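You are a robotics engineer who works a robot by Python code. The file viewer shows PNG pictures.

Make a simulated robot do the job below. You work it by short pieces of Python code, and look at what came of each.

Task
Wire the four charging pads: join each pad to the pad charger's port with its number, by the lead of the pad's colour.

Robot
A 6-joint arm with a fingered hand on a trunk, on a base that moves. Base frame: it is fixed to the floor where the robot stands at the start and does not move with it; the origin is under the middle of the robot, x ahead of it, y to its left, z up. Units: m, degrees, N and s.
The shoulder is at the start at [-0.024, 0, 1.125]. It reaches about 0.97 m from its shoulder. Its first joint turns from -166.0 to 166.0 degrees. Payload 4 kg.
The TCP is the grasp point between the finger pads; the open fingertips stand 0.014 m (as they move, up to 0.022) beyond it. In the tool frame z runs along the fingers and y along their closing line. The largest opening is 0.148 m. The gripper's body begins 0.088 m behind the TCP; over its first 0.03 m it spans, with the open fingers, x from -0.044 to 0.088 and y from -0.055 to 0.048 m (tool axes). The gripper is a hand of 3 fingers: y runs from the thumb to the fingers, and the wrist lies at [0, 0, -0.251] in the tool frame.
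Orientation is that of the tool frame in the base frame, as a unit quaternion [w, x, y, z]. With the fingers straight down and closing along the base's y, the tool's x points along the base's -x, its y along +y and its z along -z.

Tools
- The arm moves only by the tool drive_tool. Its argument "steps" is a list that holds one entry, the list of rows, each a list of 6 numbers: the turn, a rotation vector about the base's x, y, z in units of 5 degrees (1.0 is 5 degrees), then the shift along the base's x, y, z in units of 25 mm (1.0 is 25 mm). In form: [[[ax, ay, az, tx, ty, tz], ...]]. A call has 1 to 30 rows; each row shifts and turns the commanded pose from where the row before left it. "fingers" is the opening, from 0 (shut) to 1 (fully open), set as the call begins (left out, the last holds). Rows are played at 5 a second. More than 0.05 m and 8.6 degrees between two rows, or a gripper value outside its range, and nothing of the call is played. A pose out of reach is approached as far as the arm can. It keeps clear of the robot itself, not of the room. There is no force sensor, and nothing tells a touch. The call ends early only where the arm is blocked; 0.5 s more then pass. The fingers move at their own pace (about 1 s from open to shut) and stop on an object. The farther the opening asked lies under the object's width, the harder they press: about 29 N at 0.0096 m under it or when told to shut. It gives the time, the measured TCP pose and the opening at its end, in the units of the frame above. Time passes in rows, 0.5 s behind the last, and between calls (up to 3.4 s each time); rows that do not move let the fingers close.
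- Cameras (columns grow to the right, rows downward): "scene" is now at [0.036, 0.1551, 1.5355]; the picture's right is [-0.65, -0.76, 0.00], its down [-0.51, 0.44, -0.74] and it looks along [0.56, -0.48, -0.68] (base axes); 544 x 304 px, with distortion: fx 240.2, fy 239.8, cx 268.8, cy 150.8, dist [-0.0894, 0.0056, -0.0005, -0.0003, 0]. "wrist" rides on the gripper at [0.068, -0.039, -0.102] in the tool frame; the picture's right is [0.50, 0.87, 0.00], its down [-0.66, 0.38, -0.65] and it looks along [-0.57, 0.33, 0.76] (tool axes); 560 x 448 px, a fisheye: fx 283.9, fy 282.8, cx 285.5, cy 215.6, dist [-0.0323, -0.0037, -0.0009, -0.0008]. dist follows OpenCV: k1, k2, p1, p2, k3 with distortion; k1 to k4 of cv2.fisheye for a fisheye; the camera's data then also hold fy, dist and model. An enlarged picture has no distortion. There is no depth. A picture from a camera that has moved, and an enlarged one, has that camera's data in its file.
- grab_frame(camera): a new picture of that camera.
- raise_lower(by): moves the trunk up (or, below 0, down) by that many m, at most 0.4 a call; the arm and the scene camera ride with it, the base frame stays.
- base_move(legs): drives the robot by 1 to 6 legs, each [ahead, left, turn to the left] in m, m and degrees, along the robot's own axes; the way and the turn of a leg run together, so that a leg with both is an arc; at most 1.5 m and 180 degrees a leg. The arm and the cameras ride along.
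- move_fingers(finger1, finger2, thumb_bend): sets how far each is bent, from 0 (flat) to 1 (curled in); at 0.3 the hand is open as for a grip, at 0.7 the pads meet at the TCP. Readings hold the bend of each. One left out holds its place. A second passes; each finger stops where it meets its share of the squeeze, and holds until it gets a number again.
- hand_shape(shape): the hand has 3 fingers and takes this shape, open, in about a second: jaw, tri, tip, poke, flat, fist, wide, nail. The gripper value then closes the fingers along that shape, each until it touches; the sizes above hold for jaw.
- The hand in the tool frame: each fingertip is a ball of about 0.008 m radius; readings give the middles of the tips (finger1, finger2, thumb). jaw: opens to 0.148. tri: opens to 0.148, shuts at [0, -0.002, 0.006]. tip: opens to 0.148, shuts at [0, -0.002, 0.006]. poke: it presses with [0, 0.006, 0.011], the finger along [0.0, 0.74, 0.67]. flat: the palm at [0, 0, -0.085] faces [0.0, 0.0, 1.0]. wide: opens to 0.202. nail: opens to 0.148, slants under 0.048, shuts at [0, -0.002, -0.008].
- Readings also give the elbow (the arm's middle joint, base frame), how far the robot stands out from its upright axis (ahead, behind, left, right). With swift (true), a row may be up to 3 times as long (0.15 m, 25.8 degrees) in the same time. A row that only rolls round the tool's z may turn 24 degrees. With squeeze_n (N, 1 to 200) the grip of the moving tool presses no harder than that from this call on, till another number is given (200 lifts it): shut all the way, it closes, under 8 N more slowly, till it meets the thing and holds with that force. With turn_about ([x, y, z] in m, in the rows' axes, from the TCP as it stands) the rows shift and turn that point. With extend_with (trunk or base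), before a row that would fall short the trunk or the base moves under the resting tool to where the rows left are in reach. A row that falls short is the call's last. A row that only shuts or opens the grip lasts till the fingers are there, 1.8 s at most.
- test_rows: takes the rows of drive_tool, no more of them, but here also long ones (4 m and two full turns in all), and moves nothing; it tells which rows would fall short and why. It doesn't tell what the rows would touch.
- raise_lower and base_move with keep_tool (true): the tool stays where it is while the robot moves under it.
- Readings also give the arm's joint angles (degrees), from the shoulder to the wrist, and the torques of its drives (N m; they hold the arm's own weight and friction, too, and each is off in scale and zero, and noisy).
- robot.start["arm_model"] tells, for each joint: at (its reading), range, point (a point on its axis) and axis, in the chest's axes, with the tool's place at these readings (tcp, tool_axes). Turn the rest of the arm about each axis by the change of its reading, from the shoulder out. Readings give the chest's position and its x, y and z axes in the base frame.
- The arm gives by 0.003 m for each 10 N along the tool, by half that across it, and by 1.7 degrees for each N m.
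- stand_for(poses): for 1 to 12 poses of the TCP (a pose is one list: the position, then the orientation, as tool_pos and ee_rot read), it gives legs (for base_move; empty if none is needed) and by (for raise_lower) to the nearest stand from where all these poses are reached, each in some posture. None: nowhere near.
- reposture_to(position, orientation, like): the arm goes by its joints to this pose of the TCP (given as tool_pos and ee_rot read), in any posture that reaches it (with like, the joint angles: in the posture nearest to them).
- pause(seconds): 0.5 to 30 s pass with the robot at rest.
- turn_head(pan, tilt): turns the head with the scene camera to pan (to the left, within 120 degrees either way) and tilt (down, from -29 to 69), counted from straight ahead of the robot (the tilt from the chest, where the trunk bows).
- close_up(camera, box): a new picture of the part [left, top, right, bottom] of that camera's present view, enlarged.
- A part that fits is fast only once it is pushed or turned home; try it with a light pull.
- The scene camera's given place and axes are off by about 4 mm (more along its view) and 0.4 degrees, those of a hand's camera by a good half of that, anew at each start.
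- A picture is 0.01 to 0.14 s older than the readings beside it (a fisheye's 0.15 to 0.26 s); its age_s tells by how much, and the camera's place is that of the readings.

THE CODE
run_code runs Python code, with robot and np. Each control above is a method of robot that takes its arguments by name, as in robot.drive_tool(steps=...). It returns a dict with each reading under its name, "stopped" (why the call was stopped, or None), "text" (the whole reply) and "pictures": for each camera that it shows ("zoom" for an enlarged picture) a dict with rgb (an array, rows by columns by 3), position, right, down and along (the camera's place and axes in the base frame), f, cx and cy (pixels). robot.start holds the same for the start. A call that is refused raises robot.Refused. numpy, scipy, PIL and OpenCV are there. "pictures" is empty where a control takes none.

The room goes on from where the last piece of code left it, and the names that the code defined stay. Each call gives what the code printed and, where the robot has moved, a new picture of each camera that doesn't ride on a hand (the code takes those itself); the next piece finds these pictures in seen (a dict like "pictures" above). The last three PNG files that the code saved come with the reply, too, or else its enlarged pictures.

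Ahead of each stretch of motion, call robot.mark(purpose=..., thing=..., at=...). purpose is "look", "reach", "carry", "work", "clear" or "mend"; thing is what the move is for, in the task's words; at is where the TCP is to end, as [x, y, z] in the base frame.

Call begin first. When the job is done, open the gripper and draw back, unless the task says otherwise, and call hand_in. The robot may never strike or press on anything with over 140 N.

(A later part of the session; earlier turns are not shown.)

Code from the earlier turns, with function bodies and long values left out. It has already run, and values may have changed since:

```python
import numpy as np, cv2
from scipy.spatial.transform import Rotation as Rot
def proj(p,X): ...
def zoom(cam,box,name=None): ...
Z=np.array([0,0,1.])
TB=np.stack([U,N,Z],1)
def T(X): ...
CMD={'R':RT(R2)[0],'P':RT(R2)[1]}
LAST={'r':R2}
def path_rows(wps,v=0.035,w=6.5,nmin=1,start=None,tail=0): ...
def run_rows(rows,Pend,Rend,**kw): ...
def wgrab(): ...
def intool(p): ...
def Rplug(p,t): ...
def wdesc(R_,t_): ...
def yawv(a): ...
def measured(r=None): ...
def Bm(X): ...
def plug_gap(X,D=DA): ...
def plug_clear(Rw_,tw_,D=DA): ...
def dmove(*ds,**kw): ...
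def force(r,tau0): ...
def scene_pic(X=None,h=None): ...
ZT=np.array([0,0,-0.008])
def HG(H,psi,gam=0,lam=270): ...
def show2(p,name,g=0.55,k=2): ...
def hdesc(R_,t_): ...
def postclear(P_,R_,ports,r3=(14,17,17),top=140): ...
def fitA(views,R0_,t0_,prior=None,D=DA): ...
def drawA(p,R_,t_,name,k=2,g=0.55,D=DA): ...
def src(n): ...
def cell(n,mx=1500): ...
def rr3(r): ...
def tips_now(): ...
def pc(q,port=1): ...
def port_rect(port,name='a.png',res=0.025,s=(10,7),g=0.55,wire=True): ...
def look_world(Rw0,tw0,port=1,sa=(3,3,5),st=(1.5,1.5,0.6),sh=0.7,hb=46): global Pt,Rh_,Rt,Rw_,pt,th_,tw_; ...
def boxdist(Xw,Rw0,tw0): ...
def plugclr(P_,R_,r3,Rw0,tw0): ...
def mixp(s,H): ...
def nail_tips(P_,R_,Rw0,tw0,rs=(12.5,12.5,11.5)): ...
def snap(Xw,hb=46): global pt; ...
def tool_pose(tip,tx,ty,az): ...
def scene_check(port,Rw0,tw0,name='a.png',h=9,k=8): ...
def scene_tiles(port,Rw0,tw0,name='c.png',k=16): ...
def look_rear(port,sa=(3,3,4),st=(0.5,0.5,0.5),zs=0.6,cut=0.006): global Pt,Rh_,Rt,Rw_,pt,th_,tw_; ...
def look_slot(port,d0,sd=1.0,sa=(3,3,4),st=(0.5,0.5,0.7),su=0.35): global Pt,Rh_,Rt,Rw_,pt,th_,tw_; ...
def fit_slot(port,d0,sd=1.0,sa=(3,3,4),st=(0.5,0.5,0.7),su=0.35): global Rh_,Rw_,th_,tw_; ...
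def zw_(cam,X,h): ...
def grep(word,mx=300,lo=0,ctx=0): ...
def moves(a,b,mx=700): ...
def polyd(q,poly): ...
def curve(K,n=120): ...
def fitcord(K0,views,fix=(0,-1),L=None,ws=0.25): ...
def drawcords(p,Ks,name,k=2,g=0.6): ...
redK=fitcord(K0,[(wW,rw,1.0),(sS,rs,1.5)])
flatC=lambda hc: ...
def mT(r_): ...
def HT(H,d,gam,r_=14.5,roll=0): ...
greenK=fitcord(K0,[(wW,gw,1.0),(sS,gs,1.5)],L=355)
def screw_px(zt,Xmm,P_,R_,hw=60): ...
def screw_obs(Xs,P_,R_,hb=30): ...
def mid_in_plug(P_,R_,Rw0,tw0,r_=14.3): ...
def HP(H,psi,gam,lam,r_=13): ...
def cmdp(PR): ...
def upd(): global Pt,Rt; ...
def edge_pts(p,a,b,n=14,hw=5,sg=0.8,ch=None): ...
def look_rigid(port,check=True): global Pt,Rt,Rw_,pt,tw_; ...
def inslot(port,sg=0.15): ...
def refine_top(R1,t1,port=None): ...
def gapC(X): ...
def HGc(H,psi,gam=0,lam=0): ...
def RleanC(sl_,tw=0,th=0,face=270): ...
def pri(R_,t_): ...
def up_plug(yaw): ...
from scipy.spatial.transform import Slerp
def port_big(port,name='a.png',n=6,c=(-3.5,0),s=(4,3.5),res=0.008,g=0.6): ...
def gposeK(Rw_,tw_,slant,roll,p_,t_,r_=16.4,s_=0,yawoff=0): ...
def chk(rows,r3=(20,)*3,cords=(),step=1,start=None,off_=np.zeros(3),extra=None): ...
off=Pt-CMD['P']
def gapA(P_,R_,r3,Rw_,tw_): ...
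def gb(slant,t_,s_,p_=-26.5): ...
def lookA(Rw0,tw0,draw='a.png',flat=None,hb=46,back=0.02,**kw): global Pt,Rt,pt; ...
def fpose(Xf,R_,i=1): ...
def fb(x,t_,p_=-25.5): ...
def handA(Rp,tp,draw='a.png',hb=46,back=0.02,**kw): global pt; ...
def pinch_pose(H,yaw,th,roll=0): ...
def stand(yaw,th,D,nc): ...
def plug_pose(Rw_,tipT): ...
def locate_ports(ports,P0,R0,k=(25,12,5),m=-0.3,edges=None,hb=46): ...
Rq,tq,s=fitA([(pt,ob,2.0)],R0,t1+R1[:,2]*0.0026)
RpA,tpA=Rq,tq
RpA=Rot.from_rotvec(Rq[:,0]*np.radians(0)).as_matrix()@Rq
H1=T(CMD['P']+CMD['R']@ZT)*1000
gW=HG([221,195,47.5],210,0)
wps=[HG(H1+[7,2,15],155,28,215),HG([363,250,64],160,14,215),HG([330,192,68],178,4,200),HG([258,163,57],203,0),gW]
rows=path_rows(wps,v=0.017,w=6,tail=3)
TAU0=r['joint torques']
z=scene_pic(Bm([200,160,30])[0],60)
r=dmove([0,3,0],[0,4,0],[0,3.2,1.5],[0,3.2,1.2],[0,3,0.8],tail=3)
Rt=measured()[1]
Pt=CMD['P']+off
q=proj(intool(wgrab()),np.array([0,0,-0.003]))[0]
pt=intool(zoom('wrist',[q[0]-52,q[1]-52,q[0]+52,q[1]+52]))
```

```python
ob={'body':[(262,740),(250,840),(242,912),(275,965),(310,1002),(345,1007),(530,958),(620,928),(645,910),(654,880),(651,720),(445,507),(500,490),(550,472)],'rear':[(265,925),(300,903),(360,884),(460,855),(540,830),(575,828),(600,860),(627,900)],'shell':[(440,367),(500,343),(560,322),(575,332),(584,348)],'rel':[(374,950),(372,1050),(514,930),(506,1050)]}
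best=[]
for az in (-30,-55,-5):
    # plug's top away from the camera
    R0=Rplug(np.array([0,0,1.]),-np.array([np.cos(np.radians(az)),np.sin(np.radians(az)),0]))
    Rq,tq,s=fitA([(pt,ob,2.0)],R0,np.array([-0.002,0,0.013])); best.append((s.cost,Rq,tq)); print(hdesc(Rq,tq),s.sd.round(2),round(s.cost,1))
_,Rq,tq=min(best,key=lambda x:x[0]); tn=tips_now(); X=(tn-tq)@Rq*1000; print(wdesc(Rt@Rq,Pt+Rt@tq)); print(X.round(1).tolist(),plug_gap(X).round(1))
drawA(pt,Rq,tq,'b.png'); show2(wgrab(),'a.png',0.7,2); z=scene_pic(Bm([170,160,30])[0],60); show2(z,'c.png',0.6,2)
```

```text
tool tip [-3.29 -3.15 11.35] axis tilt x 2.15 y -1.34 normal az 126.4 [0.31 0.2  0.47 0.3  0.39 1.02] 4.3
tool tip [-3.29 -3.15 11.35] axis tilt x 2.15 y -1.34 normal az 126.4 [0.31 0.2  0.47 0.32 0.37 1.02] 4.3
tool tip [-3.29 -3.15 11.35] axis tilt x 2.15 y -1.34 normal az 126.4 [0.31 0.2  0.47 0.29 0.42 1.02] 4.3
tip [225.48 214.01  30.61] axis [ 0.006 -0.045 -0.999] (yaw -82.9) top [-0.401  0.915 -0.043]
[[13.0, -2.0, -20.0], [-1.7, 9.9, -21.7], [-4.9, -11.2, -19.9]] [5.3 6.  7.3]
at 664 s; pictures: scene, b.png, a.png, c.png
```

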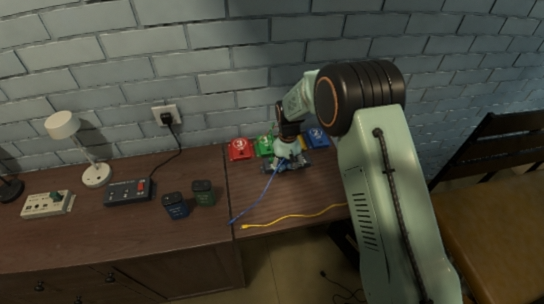

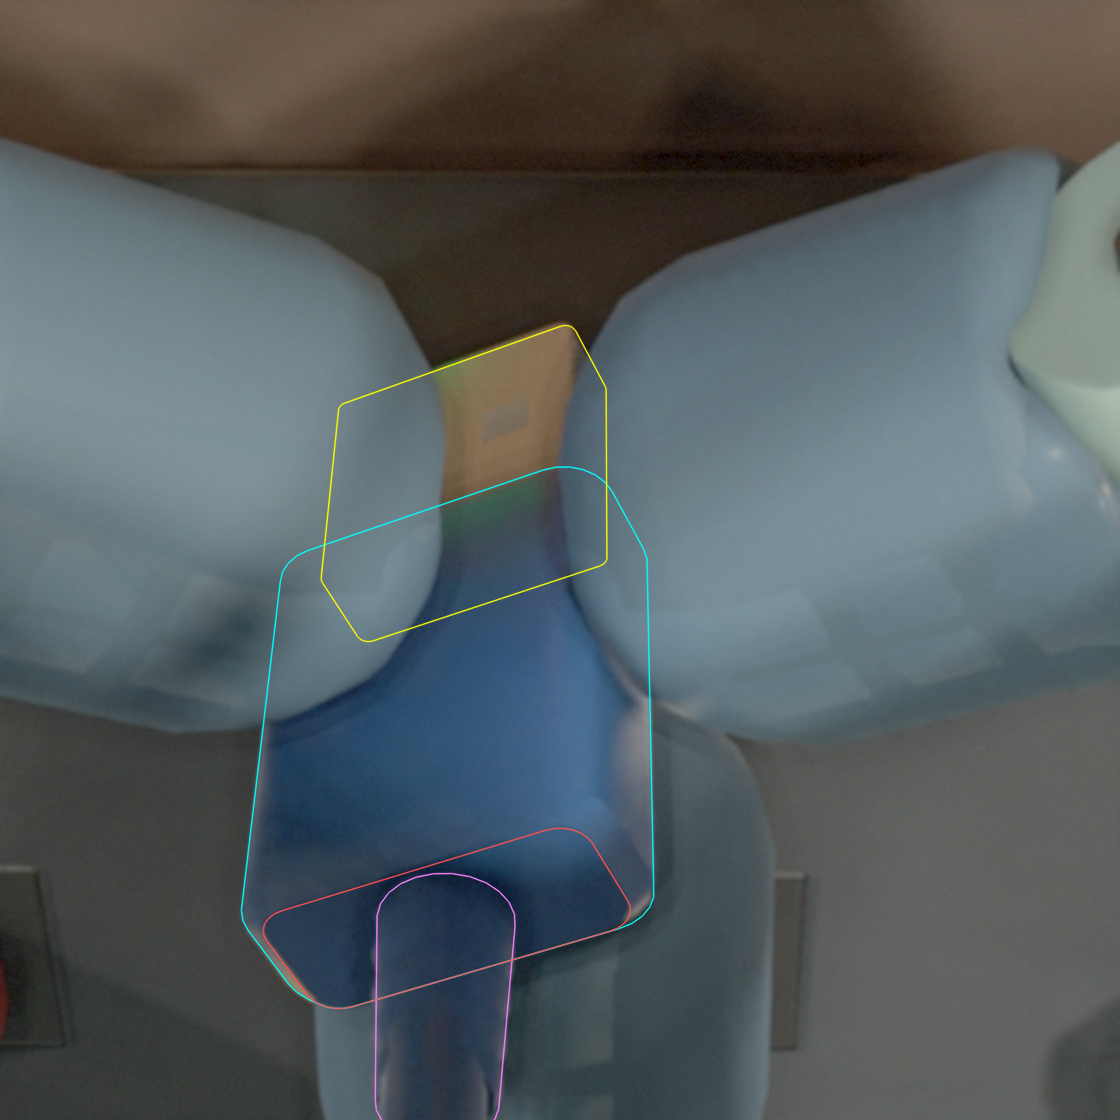

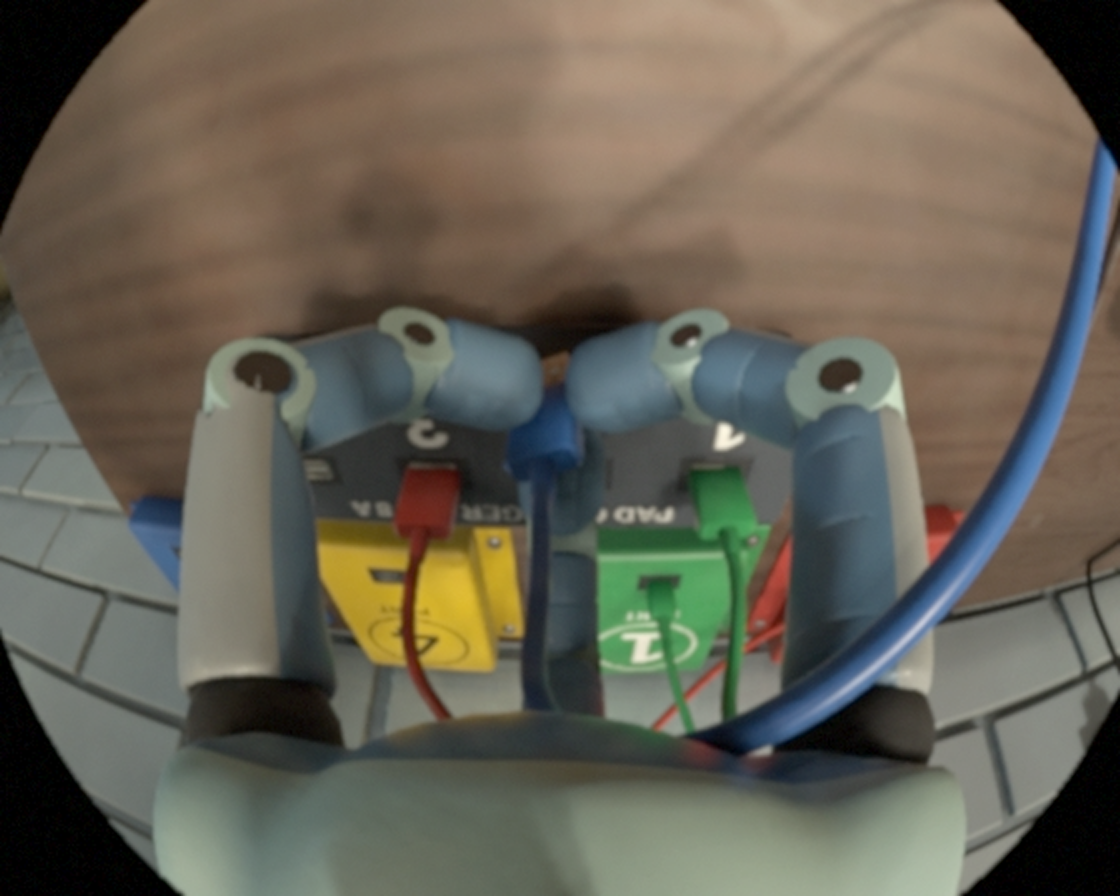

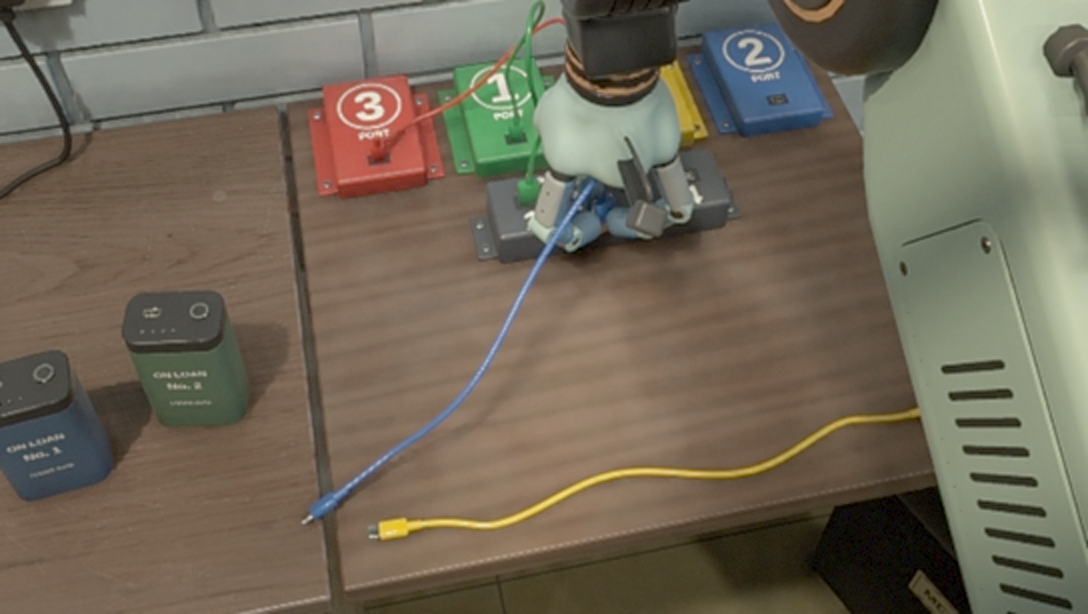

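```python
RpA,tpA=Rq,tq
Rw_=Rplug(-Z,yawv(100)); R_=Rw_@RpA.T; gS=(Bm([287,163,-0.5])[0]-R_@tpA-off,R_); Hs=T(gS[0]+R_@ZT)*1000; print(Hs.round(1),(R_[:,2]@TB).round(2))
H1=T(CMD['P']+CMD['R']@ZT)*1000; sl=Slerp([0,1],Rot.from_matrix([CMD['R'],R_]))
wps=[mixp(0.02,H1+[1,-16,-1]),mixp(0.4,[250,170,40]),mixp(0.95,Hs+[-2,0,9]),gS]
rows=path_rows(wps,v=0.013,w=6,tail=2)
chk(rows,(13,13,15),[redK,greenK],off_=off,step=2,extra=lambda P_,R_:(plug_clear(R_@RpA,P_+R_@tpA)))
```

```text
[282.2 160.6  19.8] [ 0.01  0.04 -1.  ]
[221. 208.  50.] {'charger': (7.1, 19), 'table': 41.1} [(12.6, 34), (23.1, 18)] [ -2.  44.   0.  87.  -0.  42. -58.] {'charger': 3.1}
[229. 190.  46.] {'charger': (9.5, 21), 'table': 37.7} [(15.5, 31), (31.4, 35)] [ -1.  42.   0.  92.  -0.  38. -58.] {}
[246. 176.  40.] {'charger': (7.8, 24), 'table': 31.8} [(11.7, 31), (52.0, 37)] [  1.  41.   0.  96.   0.  35. -56.] {}
[265. 167.  33.] {'charger': (9.7, 24), 'table': 24.6} [(19.4, 31), (75.0, 18)] [  3.  41.   0.  98.   0.  32. -54.] {}
[281. 162.  23.] {'charger': (11.6, 24), 'table': 14.3} [(34.5, 31), (88.0, 18)] [  5.  42.   0.  99.   1.  29. -52.] {}
[282. 162.  19.] {'charger': (9.6, 27), 'table': 9.8} [(35.8, 31), (89.7, 18)] [  5.  42.   0.  99.   1.  29. -52.] {}
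rows 12 bad 0
at 664 s; pictures: none, as the robot has not moved
```

```python
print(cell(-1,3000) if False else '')
print(np.round(np.array(rows),3))
print(gS)
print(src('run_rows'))
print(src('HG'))
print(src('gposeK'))
```

```text

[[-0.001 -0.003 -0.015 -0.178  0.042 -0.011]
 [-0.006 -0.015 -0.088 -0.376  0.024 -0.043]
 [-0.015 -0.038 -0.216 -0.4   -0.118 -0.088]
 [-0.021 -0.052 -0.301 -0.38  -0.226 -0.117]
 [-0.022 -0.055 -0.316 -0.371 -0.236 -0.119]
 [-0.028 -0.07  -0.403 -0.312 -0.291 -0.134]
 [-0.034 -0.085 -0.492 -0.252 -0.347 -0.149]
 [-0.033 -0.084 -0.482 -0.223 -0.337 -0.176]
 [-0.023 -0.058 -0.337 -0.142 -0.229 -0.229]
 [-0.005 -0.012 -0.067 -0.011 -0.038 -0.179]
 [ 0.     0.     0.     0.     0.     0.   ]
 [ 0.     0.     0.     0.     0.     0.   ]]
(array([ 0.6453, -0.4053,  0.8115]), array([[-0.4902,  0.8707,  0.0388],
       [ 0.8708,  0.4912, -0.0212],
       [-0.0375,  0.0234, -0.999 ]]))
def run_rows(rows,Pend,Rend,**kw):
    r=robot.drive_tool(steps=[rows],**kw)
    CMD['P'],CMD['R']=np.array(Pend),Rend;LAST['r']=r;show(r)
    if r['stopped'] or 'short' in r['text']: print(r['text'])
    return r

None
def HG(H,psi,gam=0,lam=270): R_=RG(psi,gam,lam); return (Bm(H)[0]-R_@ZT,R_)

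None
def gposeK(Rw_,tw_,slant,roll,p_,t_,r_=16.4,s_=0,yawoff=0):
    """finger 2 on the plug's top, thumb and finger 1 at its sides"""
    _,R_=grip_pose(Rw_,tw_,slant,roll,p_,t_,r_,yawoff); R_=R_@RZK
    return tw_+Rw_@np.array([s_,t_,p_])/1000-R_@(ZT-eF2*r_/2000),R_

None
at 664 s; pictures: none, as the robot has not moved
```

```python
z=scene_pic(Bm([230,160,30])[0],110); show2(z,'c.png',0.6,2); show2(wgrab(),'a.png',0.7,2)
q=proj(intool(wgrab()),np.array([0,0,-0.003]))[0]; pt=intool(zoom('wrist',[q[0]-52,q[1]-52,q[0]+52,q[1]+52])); show2(pt,'b.png',0.55,1)
print(rr3(LAST['r']),hdesc(RpA,tpA))
```

```text
[10.  11.2 14.5] tool tip [-3.29 -3.15 11.35] axis tilt x 2.15 y -1.34 normal az 126.4
at 664 s; pictures: c.png, a.png, b.png
```

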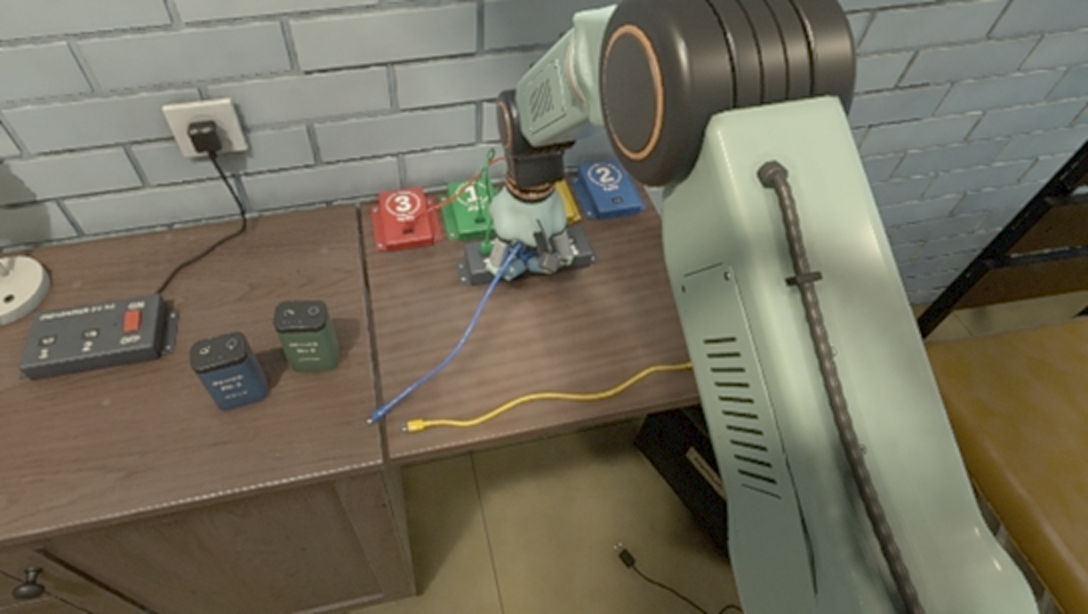

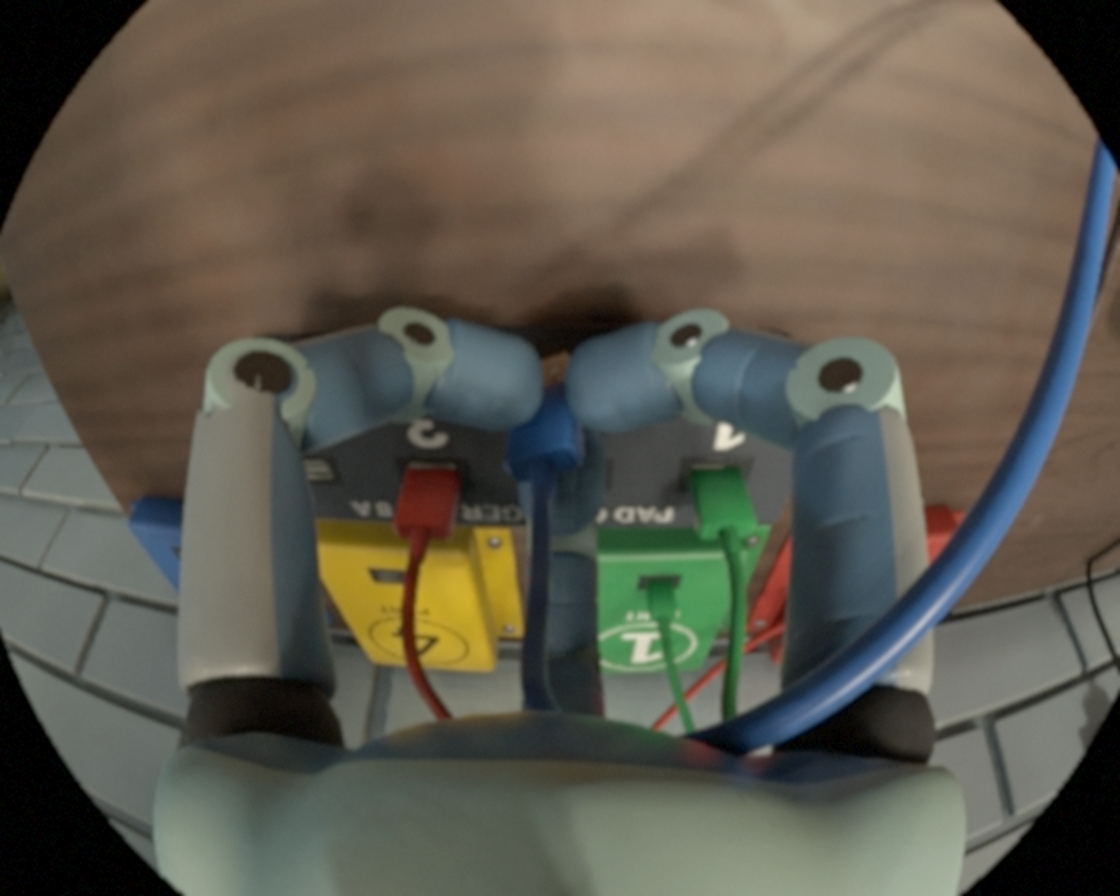

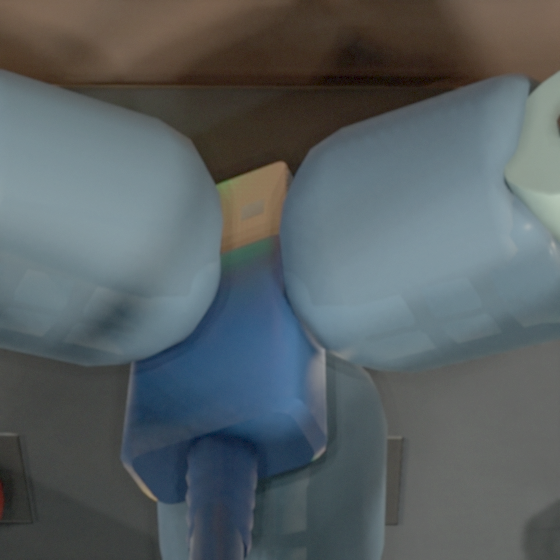

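```python
robot.mark(purpose='mend',thing='wide plug of the blue lead: stand it on its nose to grip it square',at=[float(x) for x in gS[0]])
r=run_rows(rows,*gS); print(rr3(r),(force(r,TAU0)@TB).round(1))
o=handA(RpA,tpA,draw='b.png'); show2(wgrab(),'a.png',0.7,2)
z=scene_pic(Bm([170,120,30])[0],80); show2(z,'c.png',0.6,2)
```

```text
t 666.5 tcp(T) [283.9838 162.71    12.    ] err mm(T) [1.6963 1.7447 0.1537] rot err [ 0.0845 -0.0941 -0.0726] stopped None
 bend [0.74, 0.73, 0.6] tips [[0.0083, 0.0042, -0.009], [-0.0089, 0.0059, -0.0097], [0.0009, -0.0131, -0.009]] 
 q [4.9, 42.1, 0.0, 99.2, 0.5, 28.4, -51.9] tau [1.67, -21.21, 0.22, -4.13, -0.01, -0.23, -0.11]
[ 9.3 10.7 13.1] [ 0.3 -1.   3.3]
tip [-0.77  4.24 11.38] slant 5.11 lean -1.29 roll -87.79 score 50/68
tip [-0.77  4.24 11.39] slant 5.11 lean -1.30 roll -87.77 score 50/68
tip [-0.77  4.23 11.39] slant 5.12 lean -1.29 roll -87.77 score 50/68
 tips in plug [[15.3, -0.8, -19.1], [1.7, 9.8, -21.3], [-0.2, -11.5, -20.2]] sd [0.2  0.09 0.34] [0.3 0.3 0.8]
tip [286.73 163.24  -0.52] axis [-0.07  -0.004 -0.998] (yaw -177.1) top [-0.247  0.969  0.014] [ 9.3 10.7 13.1]
at 666 s; pictures: scene, b.png, a.png, c.png
```

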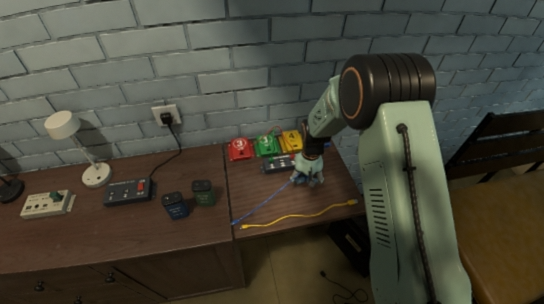

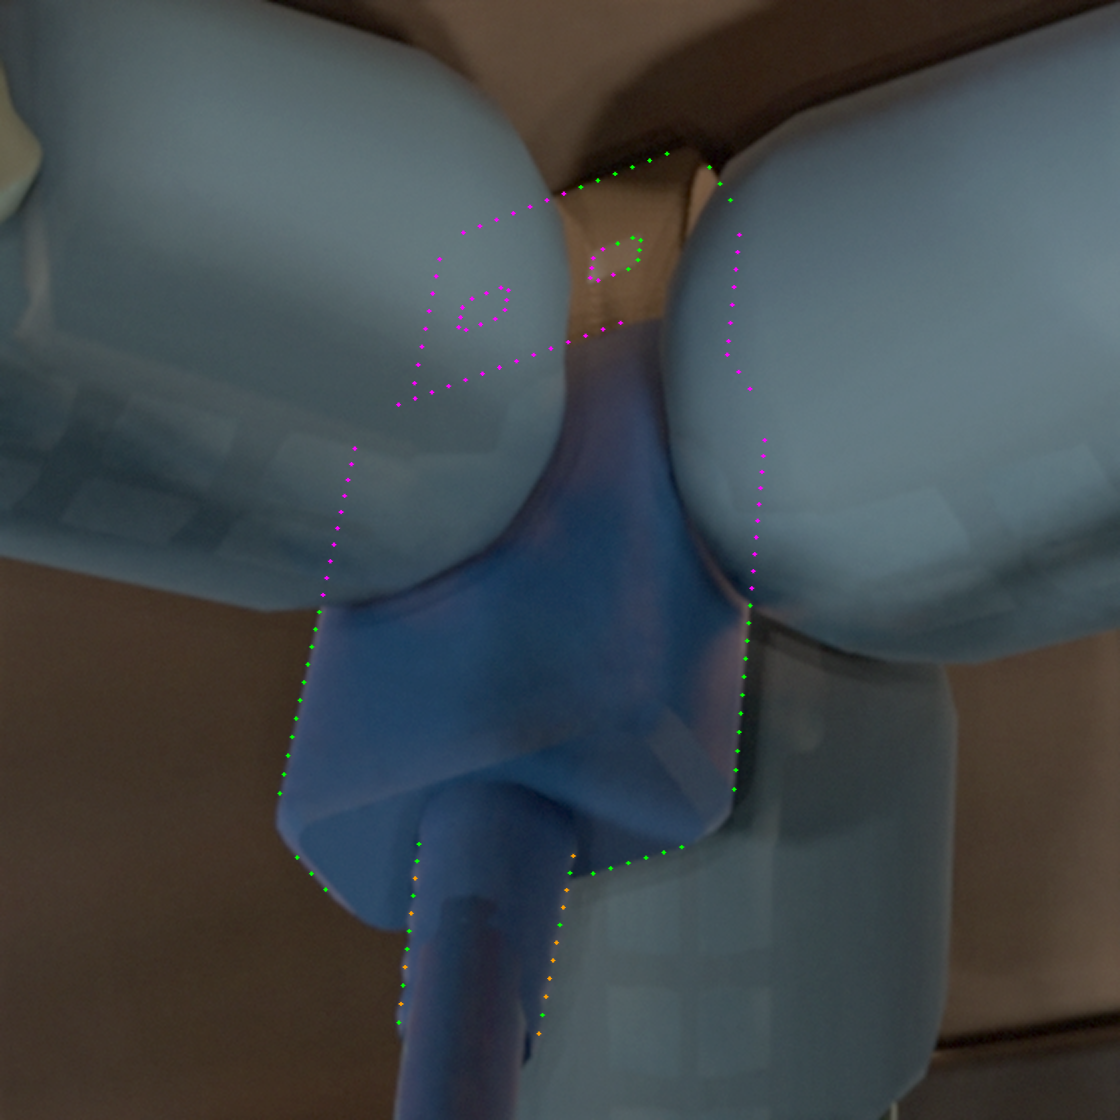

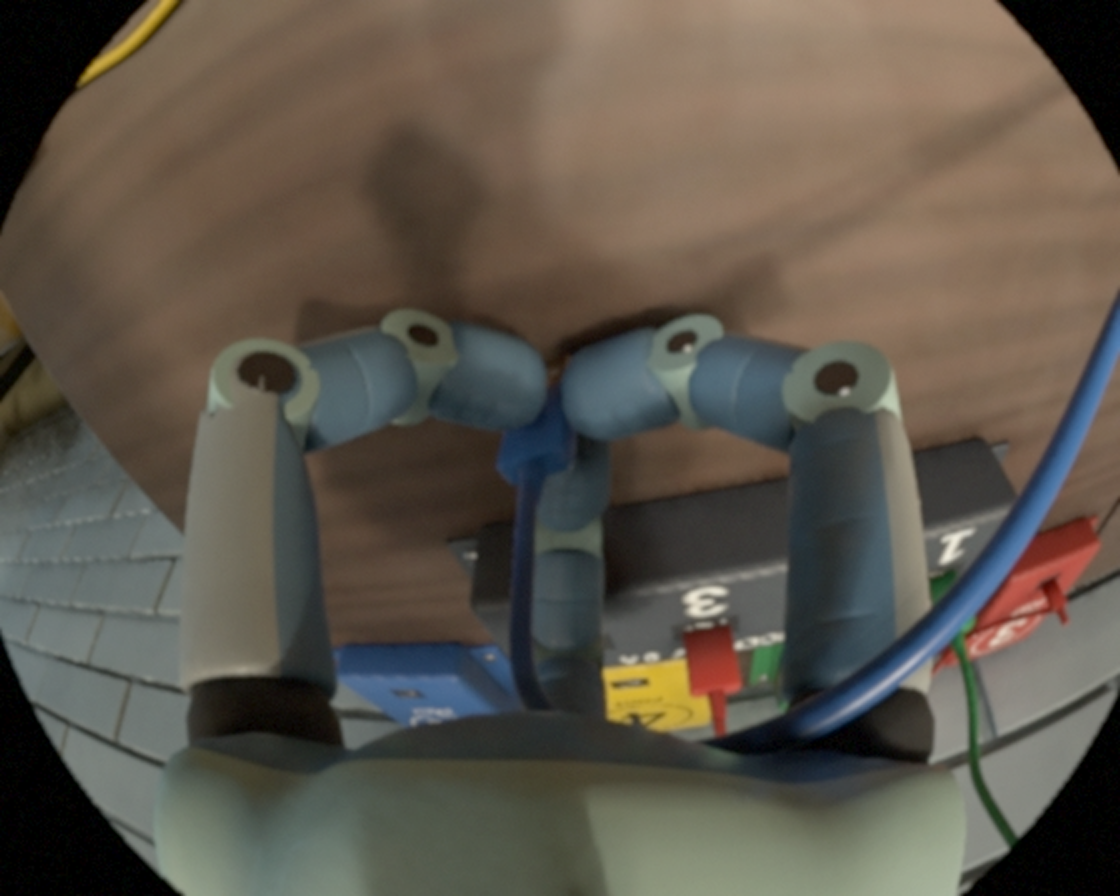

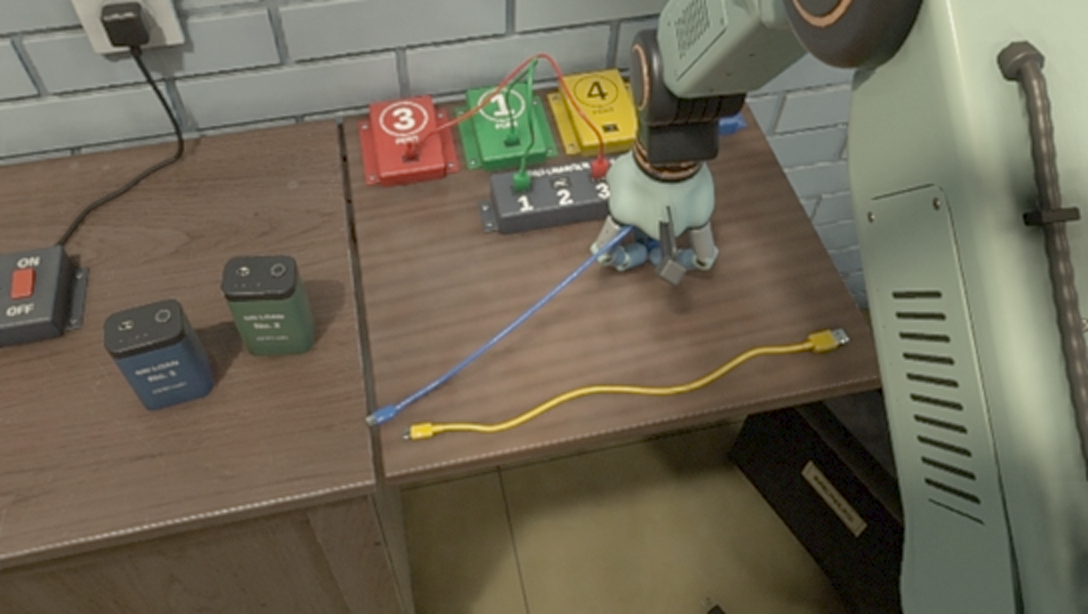

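```python
RpA,tpA=o[0],o[1]; Rw=CMD['R']@RpA; tw=CMD['P']+off+CMD['R']@tpA
z=scene_pic(Bm([25,45,3])[0],16); show2(z,'c.png',0.6,1); print(z['rgb'].shape)
print(hdesc(RpA,tpA))
```

```text
(307, 544, 3)
tool tip [-3.28 -2.79 11.38] axis tilt x 5.07 y 1.43 normal az 122.1
at 666 s; pictures: c.png
```

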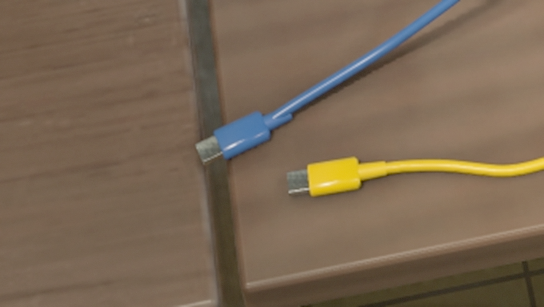

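```python
r=dmove([0,0,0],fingers=0.1,tail=3); print(rr3(r),(force(r,TAU0)@TB).round(1))
q=proj(intool(wgrab()),np.array([0,0,-0.003]))[0]; pt=intool(zoom('wrist',[q[0]-52,q[1]-52,q[0]+52,q[1]+52])); show2(pt,'b.png',0.55,2)
show2(wgrab(),'a.png',0.7,2)
```

```text
t 667.8 tcp(T) [283.8882 162.6808  12.    ] err mm(T) [1.6007 1.7155 0.1537] rot err [ 0.0845 -0.0941 -0.0726] stopped None
 bend [0.72, 0.72, 0.59] tips [[0.0119, 0.0074, -0.0085], [-0.0135, 0.0074, -0.008], [0.0002, -0.0159, -0.0079]] 
 q [4.9, 42.1, 0.0, 99.2, 0.6, 28.5, -51.9] tau [1.62, -21.12, 0.46, -4.53, -0.03, -0.21, -0.07]
[14.  15.4 15.9] [ 0.3 -1.   2.6]
at 669 s; pictures: scene, b.png, a.png
```

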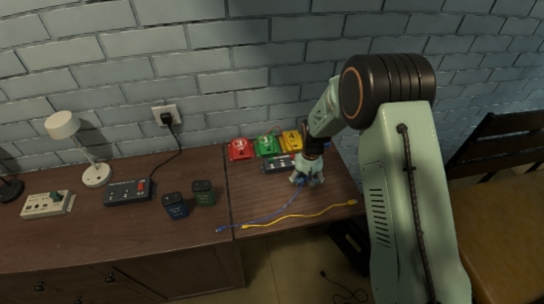

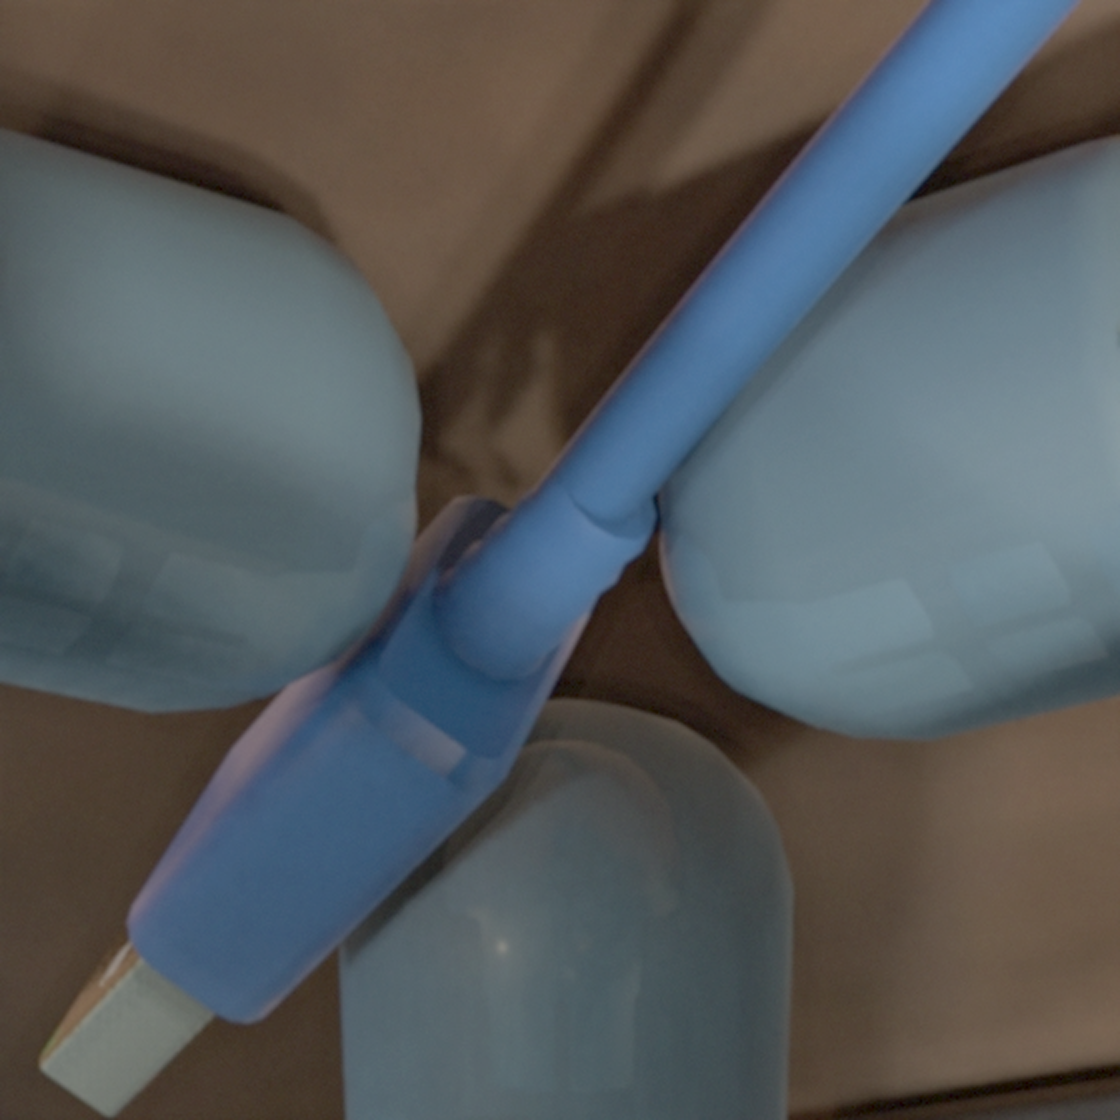

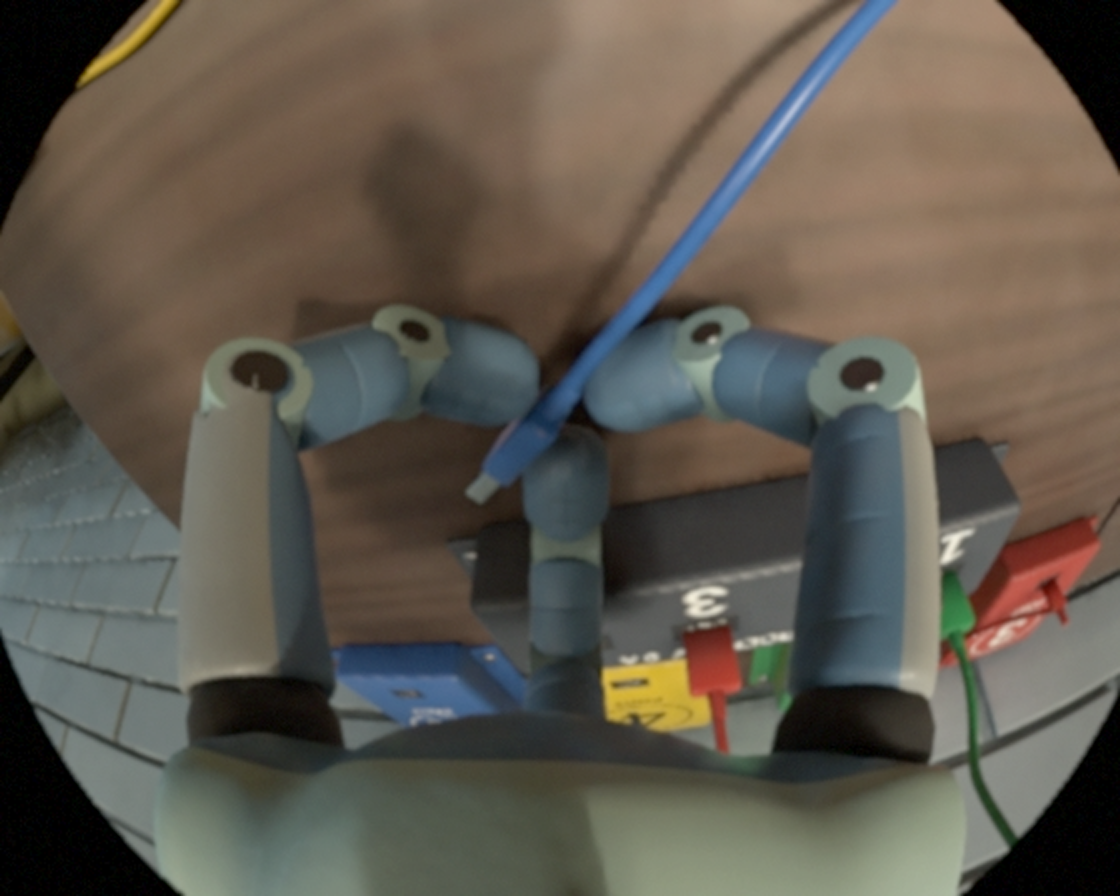

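```python
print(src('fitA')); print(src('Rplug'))
Rt=measured()[1]; Pt=CMD['P']+off
z=scene_pic(Bm([130,90,10])[0],75); show2(z,'c.png',0.6,2)
z2=scene_pic(Bm([290,165,15])[0],22); show2(z2,'a.png',0.6,2)
```

```text
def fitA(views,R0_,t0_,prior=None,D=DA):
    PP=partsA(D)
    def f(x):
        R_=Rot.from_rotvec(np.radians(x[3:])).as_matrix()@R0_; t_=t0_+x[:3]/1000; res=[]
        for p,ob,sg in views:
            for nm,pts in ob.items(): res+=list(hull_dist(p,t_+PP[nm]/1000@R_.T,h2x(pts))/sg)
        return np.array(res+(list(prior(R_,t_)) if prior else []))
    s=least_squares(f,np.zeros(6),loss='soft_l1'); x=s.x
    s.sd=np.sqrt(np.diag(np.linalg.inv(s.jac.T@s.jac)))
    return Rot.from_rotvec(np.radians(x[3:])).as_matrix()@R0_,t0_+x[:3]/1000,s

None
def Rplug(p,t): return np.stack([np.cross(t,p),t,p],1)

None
at 669 s; pictures: c.png, a.png
```

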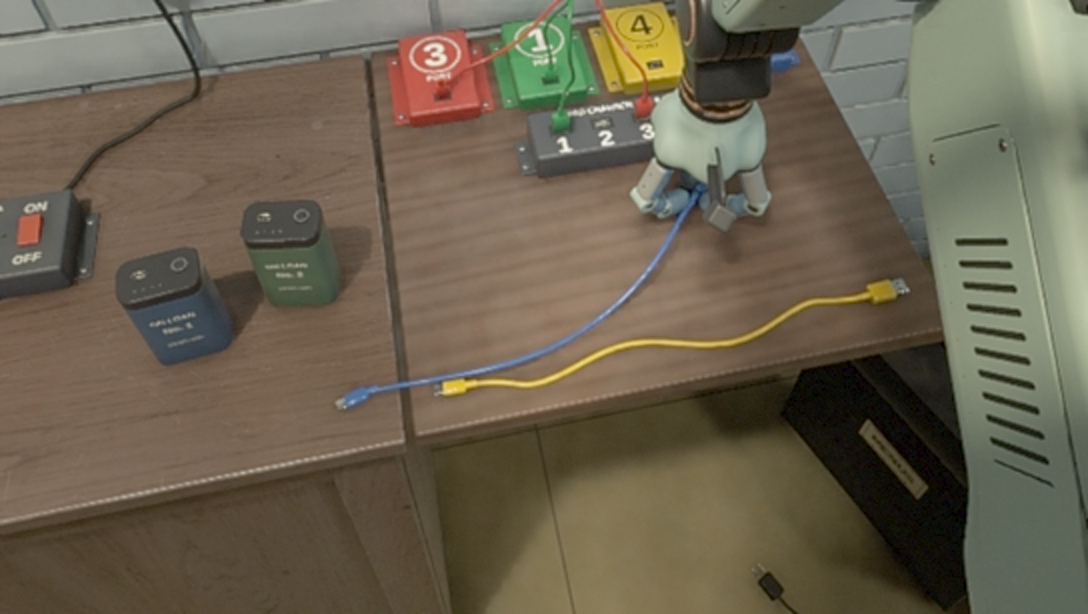

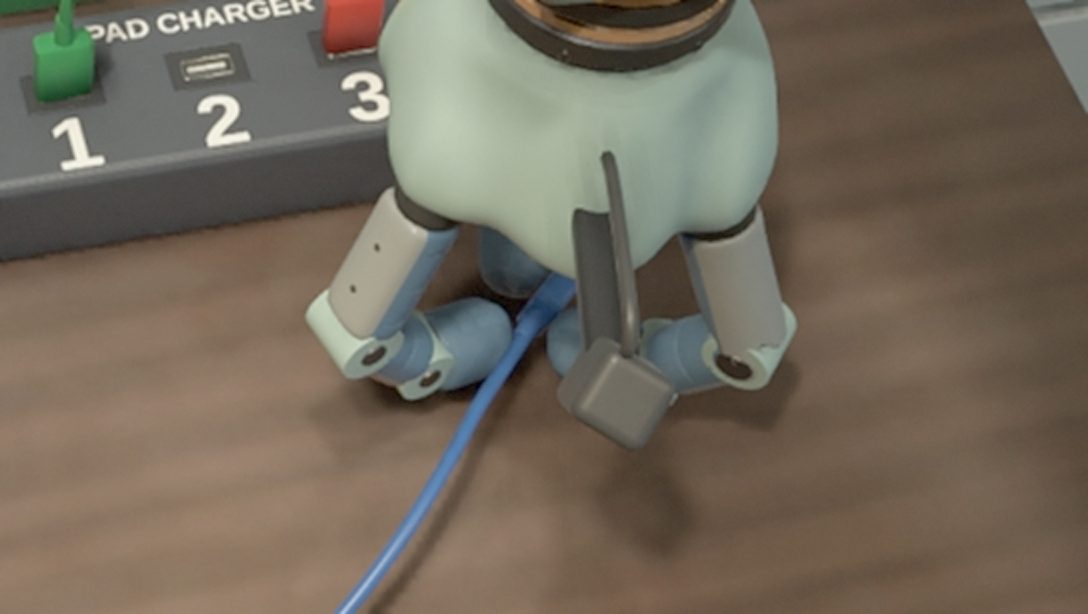

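```python
ob={'body':[(130,920),(160,865),(230,752),(275,700),(420,545),(455,500),(470,495),(500,503),(580,635),(545,700),(505,780),(400,880),(270,1010),(245,1022)],'shell':[(122,950),(80,1005),(40,1062),(75,1092),(110,1116),(160,1068),(208,1022)],'rel':[(500,530),(545,485),(652,530),(620,575),(598,600)]}
best=[]
for yaw in (35,45,25):
  for th in (10,25):
    ax=yawv(yaw)*np.cos(np.radians(th))-Z*np.sin(np.radians(th)); top=yawv(yaw+90)
    R0=Rt.T@Rplug(ax,top); t0=Rt.T@(Bm([308,183,7])[0]-Pt)
    Rq,tq,s=fitA([(pt,ob,2.0)],R0,t0); best.append((s.cost,Rq,tq)); print(wdesc(Rt@Rq,Pt+Rt@tq),s.sd.round(2),round(s.cost,1))
_,Rq,tq=min(best,key=lambda x:x[0]); tn=tips_now(); X=(tn-tq)@Rq*1000; print(X.round(1).tolist(),plug_gap(X).round(1))
drawA(pt,Rq,tq,'b.png'); print((T(Pt+tn@Rt.T)*1000).round(1))
```

```text
tip [309.1  183.22  15.2 ] axis [ 0.733  0.676 -0.079] (yaw 42.7) top [-0.63   0.717  0.299] [0.77 0.2  0.64 0.97 1.18 0.4 ] 5.1
tip [309.1  183.22  15.2 ] axis [ 0.733  0.676 -0.079] (yaw 42.7) top [-0.63   0.717  0.299] [0.77 0.2  0.64 0.99 1.18 0.4 ] 5.1
tip [309.1  183.22  15.2 ] axis [ 0.733  0.676 -0.079] (yaw 42.7) top [-0.63   0.717  0.299] [0.77 0.2  0.64 0.93 1.22 0.4 ] 5.1
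tip [309.1  183.22  15.2 ] axis [ 0.733  0.676 -0.079] (yaw 42.7) top [-0.63   0.717  0.299] [0.77 0.2  0.64 0.94 1.22 0.39] 5.1
tip [309.1  183.22  15.2 ] axis [ 0.733  0.676 -0.079] (yaw 42.7) top [-0.63   0.717  0.299] [0.77 0.2  0.64 1.02 1.15 0.4 ] 5.1
tip [309.1  183.22  15.2 ] axis [ 0.733  0.676 -0.079] (yaw 42.7) top [-0.63   0.717  0.299] [0.77 0.2  0.64 1.04 1.13 0.4 ] 5.1
[[2.1, 8.4, -45.3], [0.9, 11.4, -20.4], [-4.3, -11.9, -31.9]] [13.2  7.4  8. ]
[[270.1 159.   19.3]
 [286.8 177.7  19.4]
 [294.4 152.4  18.2]]
at 669 s; pictures: scene, b.png
```

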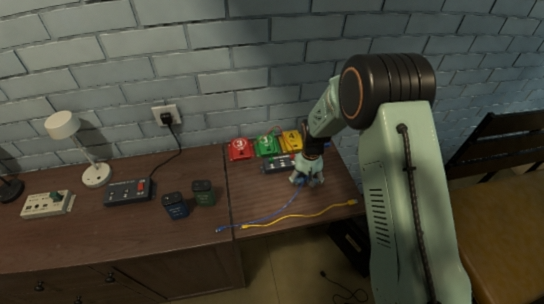

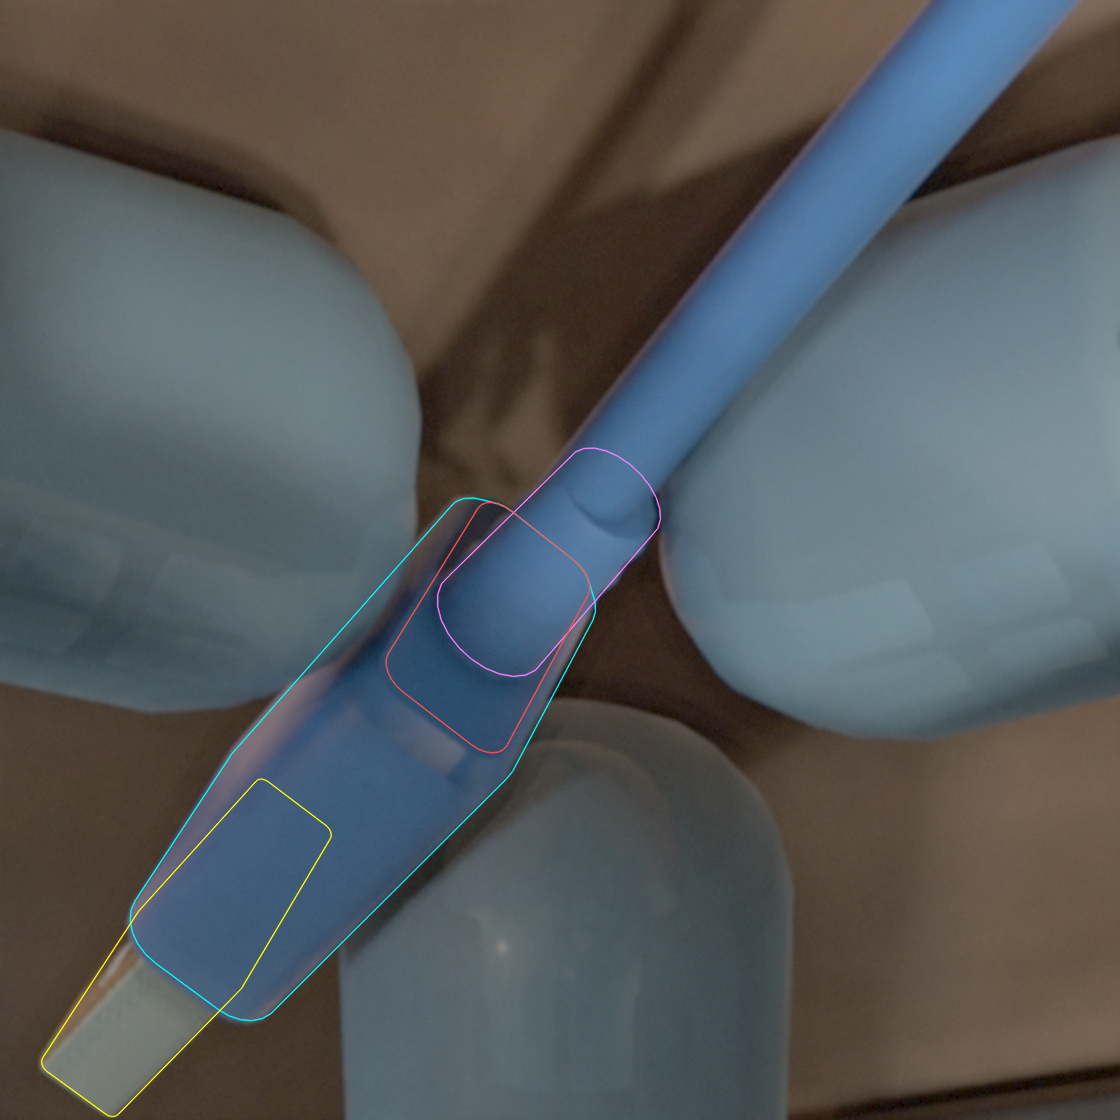

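```python
RqE,tqE=Rq,tq
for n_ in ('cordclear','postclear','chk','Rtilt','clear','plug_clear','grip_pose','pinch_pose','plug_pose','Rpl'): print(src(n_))
print(np.round(redK,0) if np.array(redK).shape[0]<20 else np.array(redK).shape); print(np.round(greenK,0) if np.array(greenK).shape[0]<20 else np.array(greenK).shape)
```

```text
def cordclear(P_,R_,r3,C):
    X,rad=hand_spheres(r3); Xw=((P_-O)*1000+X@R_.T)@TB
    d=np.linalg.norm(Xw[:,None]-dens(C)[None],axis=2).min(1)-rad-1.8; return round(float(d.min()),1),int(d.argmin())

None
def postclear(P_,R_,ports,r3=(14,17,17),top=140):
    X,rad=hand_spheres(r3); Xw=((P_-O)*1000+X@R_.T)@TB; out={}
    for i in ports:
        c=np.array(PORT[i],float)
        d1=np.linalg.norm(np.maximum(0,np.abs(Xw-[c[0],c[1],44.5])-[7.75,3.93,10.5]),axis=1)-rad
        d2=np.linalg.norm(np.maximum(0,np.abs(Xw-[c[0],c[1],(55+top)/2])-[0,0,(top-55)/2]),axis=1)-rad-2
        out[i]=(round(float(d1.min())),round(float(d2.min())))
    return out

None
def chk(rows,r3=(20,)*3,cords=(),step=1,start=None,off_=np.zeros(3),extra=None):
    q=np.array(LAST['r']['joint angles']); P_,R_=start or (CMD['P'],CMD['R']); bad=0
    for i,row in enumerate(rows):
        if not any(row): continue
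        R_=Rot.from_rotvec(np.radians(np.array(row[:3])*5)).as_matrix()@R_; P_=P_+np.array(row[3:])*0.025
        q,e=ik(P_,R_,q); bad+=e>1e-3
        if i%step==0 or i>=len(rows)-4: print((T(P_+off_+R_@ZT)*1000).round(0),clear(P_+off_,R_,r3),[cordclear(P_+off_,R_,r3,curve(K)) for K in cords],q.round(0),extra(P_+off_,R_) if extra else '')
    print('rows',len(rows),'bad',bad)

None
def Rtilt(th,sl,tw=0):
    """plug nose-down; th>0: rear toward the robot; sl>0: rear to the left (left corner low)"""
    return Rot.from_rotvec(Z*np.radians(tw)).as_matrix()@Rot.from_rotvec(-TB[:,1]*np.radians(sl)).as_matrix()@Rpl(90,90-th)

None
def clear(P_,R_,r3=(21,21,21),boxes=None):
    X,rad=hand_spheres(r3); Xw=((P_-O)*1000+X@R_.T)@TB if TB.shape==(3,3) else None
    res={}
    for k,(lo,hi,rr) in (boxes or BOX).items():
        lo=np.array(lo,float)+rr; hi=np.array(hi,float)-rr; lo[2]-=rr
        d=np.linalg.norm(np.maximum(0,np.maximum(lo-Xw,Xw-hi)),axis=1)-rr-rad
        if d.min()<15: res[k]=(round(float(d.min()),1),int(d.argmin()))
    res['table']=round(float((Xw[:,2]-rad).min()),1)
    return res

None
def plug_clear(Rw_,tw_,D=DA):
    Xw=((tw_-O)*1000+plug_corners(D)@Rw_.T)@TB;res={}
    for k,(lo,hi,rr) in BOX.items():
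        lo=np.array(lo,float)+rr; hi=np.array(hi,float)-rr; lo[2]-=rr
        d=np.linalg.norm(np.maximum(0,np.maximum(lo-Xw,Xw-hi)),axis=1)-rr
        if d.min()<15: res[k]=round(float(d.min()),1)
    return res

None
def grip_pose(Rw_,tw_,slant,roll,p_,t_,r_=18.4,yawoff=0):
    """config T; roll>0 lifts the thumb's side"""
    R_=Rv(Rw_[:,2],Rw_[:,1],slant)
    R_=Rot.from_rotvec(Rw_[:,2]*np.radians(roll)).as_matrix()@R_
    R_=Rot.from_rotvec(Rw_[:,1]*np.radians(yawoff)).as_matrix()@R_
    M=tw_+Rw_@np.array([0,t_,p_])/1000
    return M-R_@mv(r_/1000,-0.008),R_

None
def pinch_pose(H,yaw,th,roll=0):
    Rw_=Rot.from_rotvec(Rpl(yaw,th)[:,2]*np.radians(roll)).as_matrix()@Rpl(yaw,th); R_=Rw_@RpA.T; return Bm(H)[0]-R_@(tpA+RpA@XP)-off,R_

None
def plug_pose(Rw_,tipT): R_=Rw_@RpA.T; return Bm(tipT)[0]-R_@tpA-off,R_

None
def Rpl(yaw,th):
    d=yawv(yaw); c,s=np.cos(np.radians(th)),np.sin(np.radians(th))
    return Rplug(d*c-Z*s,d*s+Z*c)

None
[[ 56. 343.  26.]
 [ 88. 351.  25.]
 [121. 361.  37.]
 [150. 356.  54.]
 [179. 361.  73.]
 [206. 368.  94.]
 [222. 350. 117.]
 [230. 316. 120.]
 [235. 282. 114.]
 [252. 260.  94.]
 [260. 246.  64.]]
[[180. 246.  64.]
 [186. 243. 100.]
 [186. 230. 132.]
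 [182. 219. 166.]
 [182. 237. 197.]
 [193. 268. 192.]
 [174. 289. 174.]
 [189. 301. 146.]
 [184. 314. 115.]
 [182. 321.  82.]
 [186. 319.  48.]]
at 669 s; pictures: none, as the robot has not moved
```

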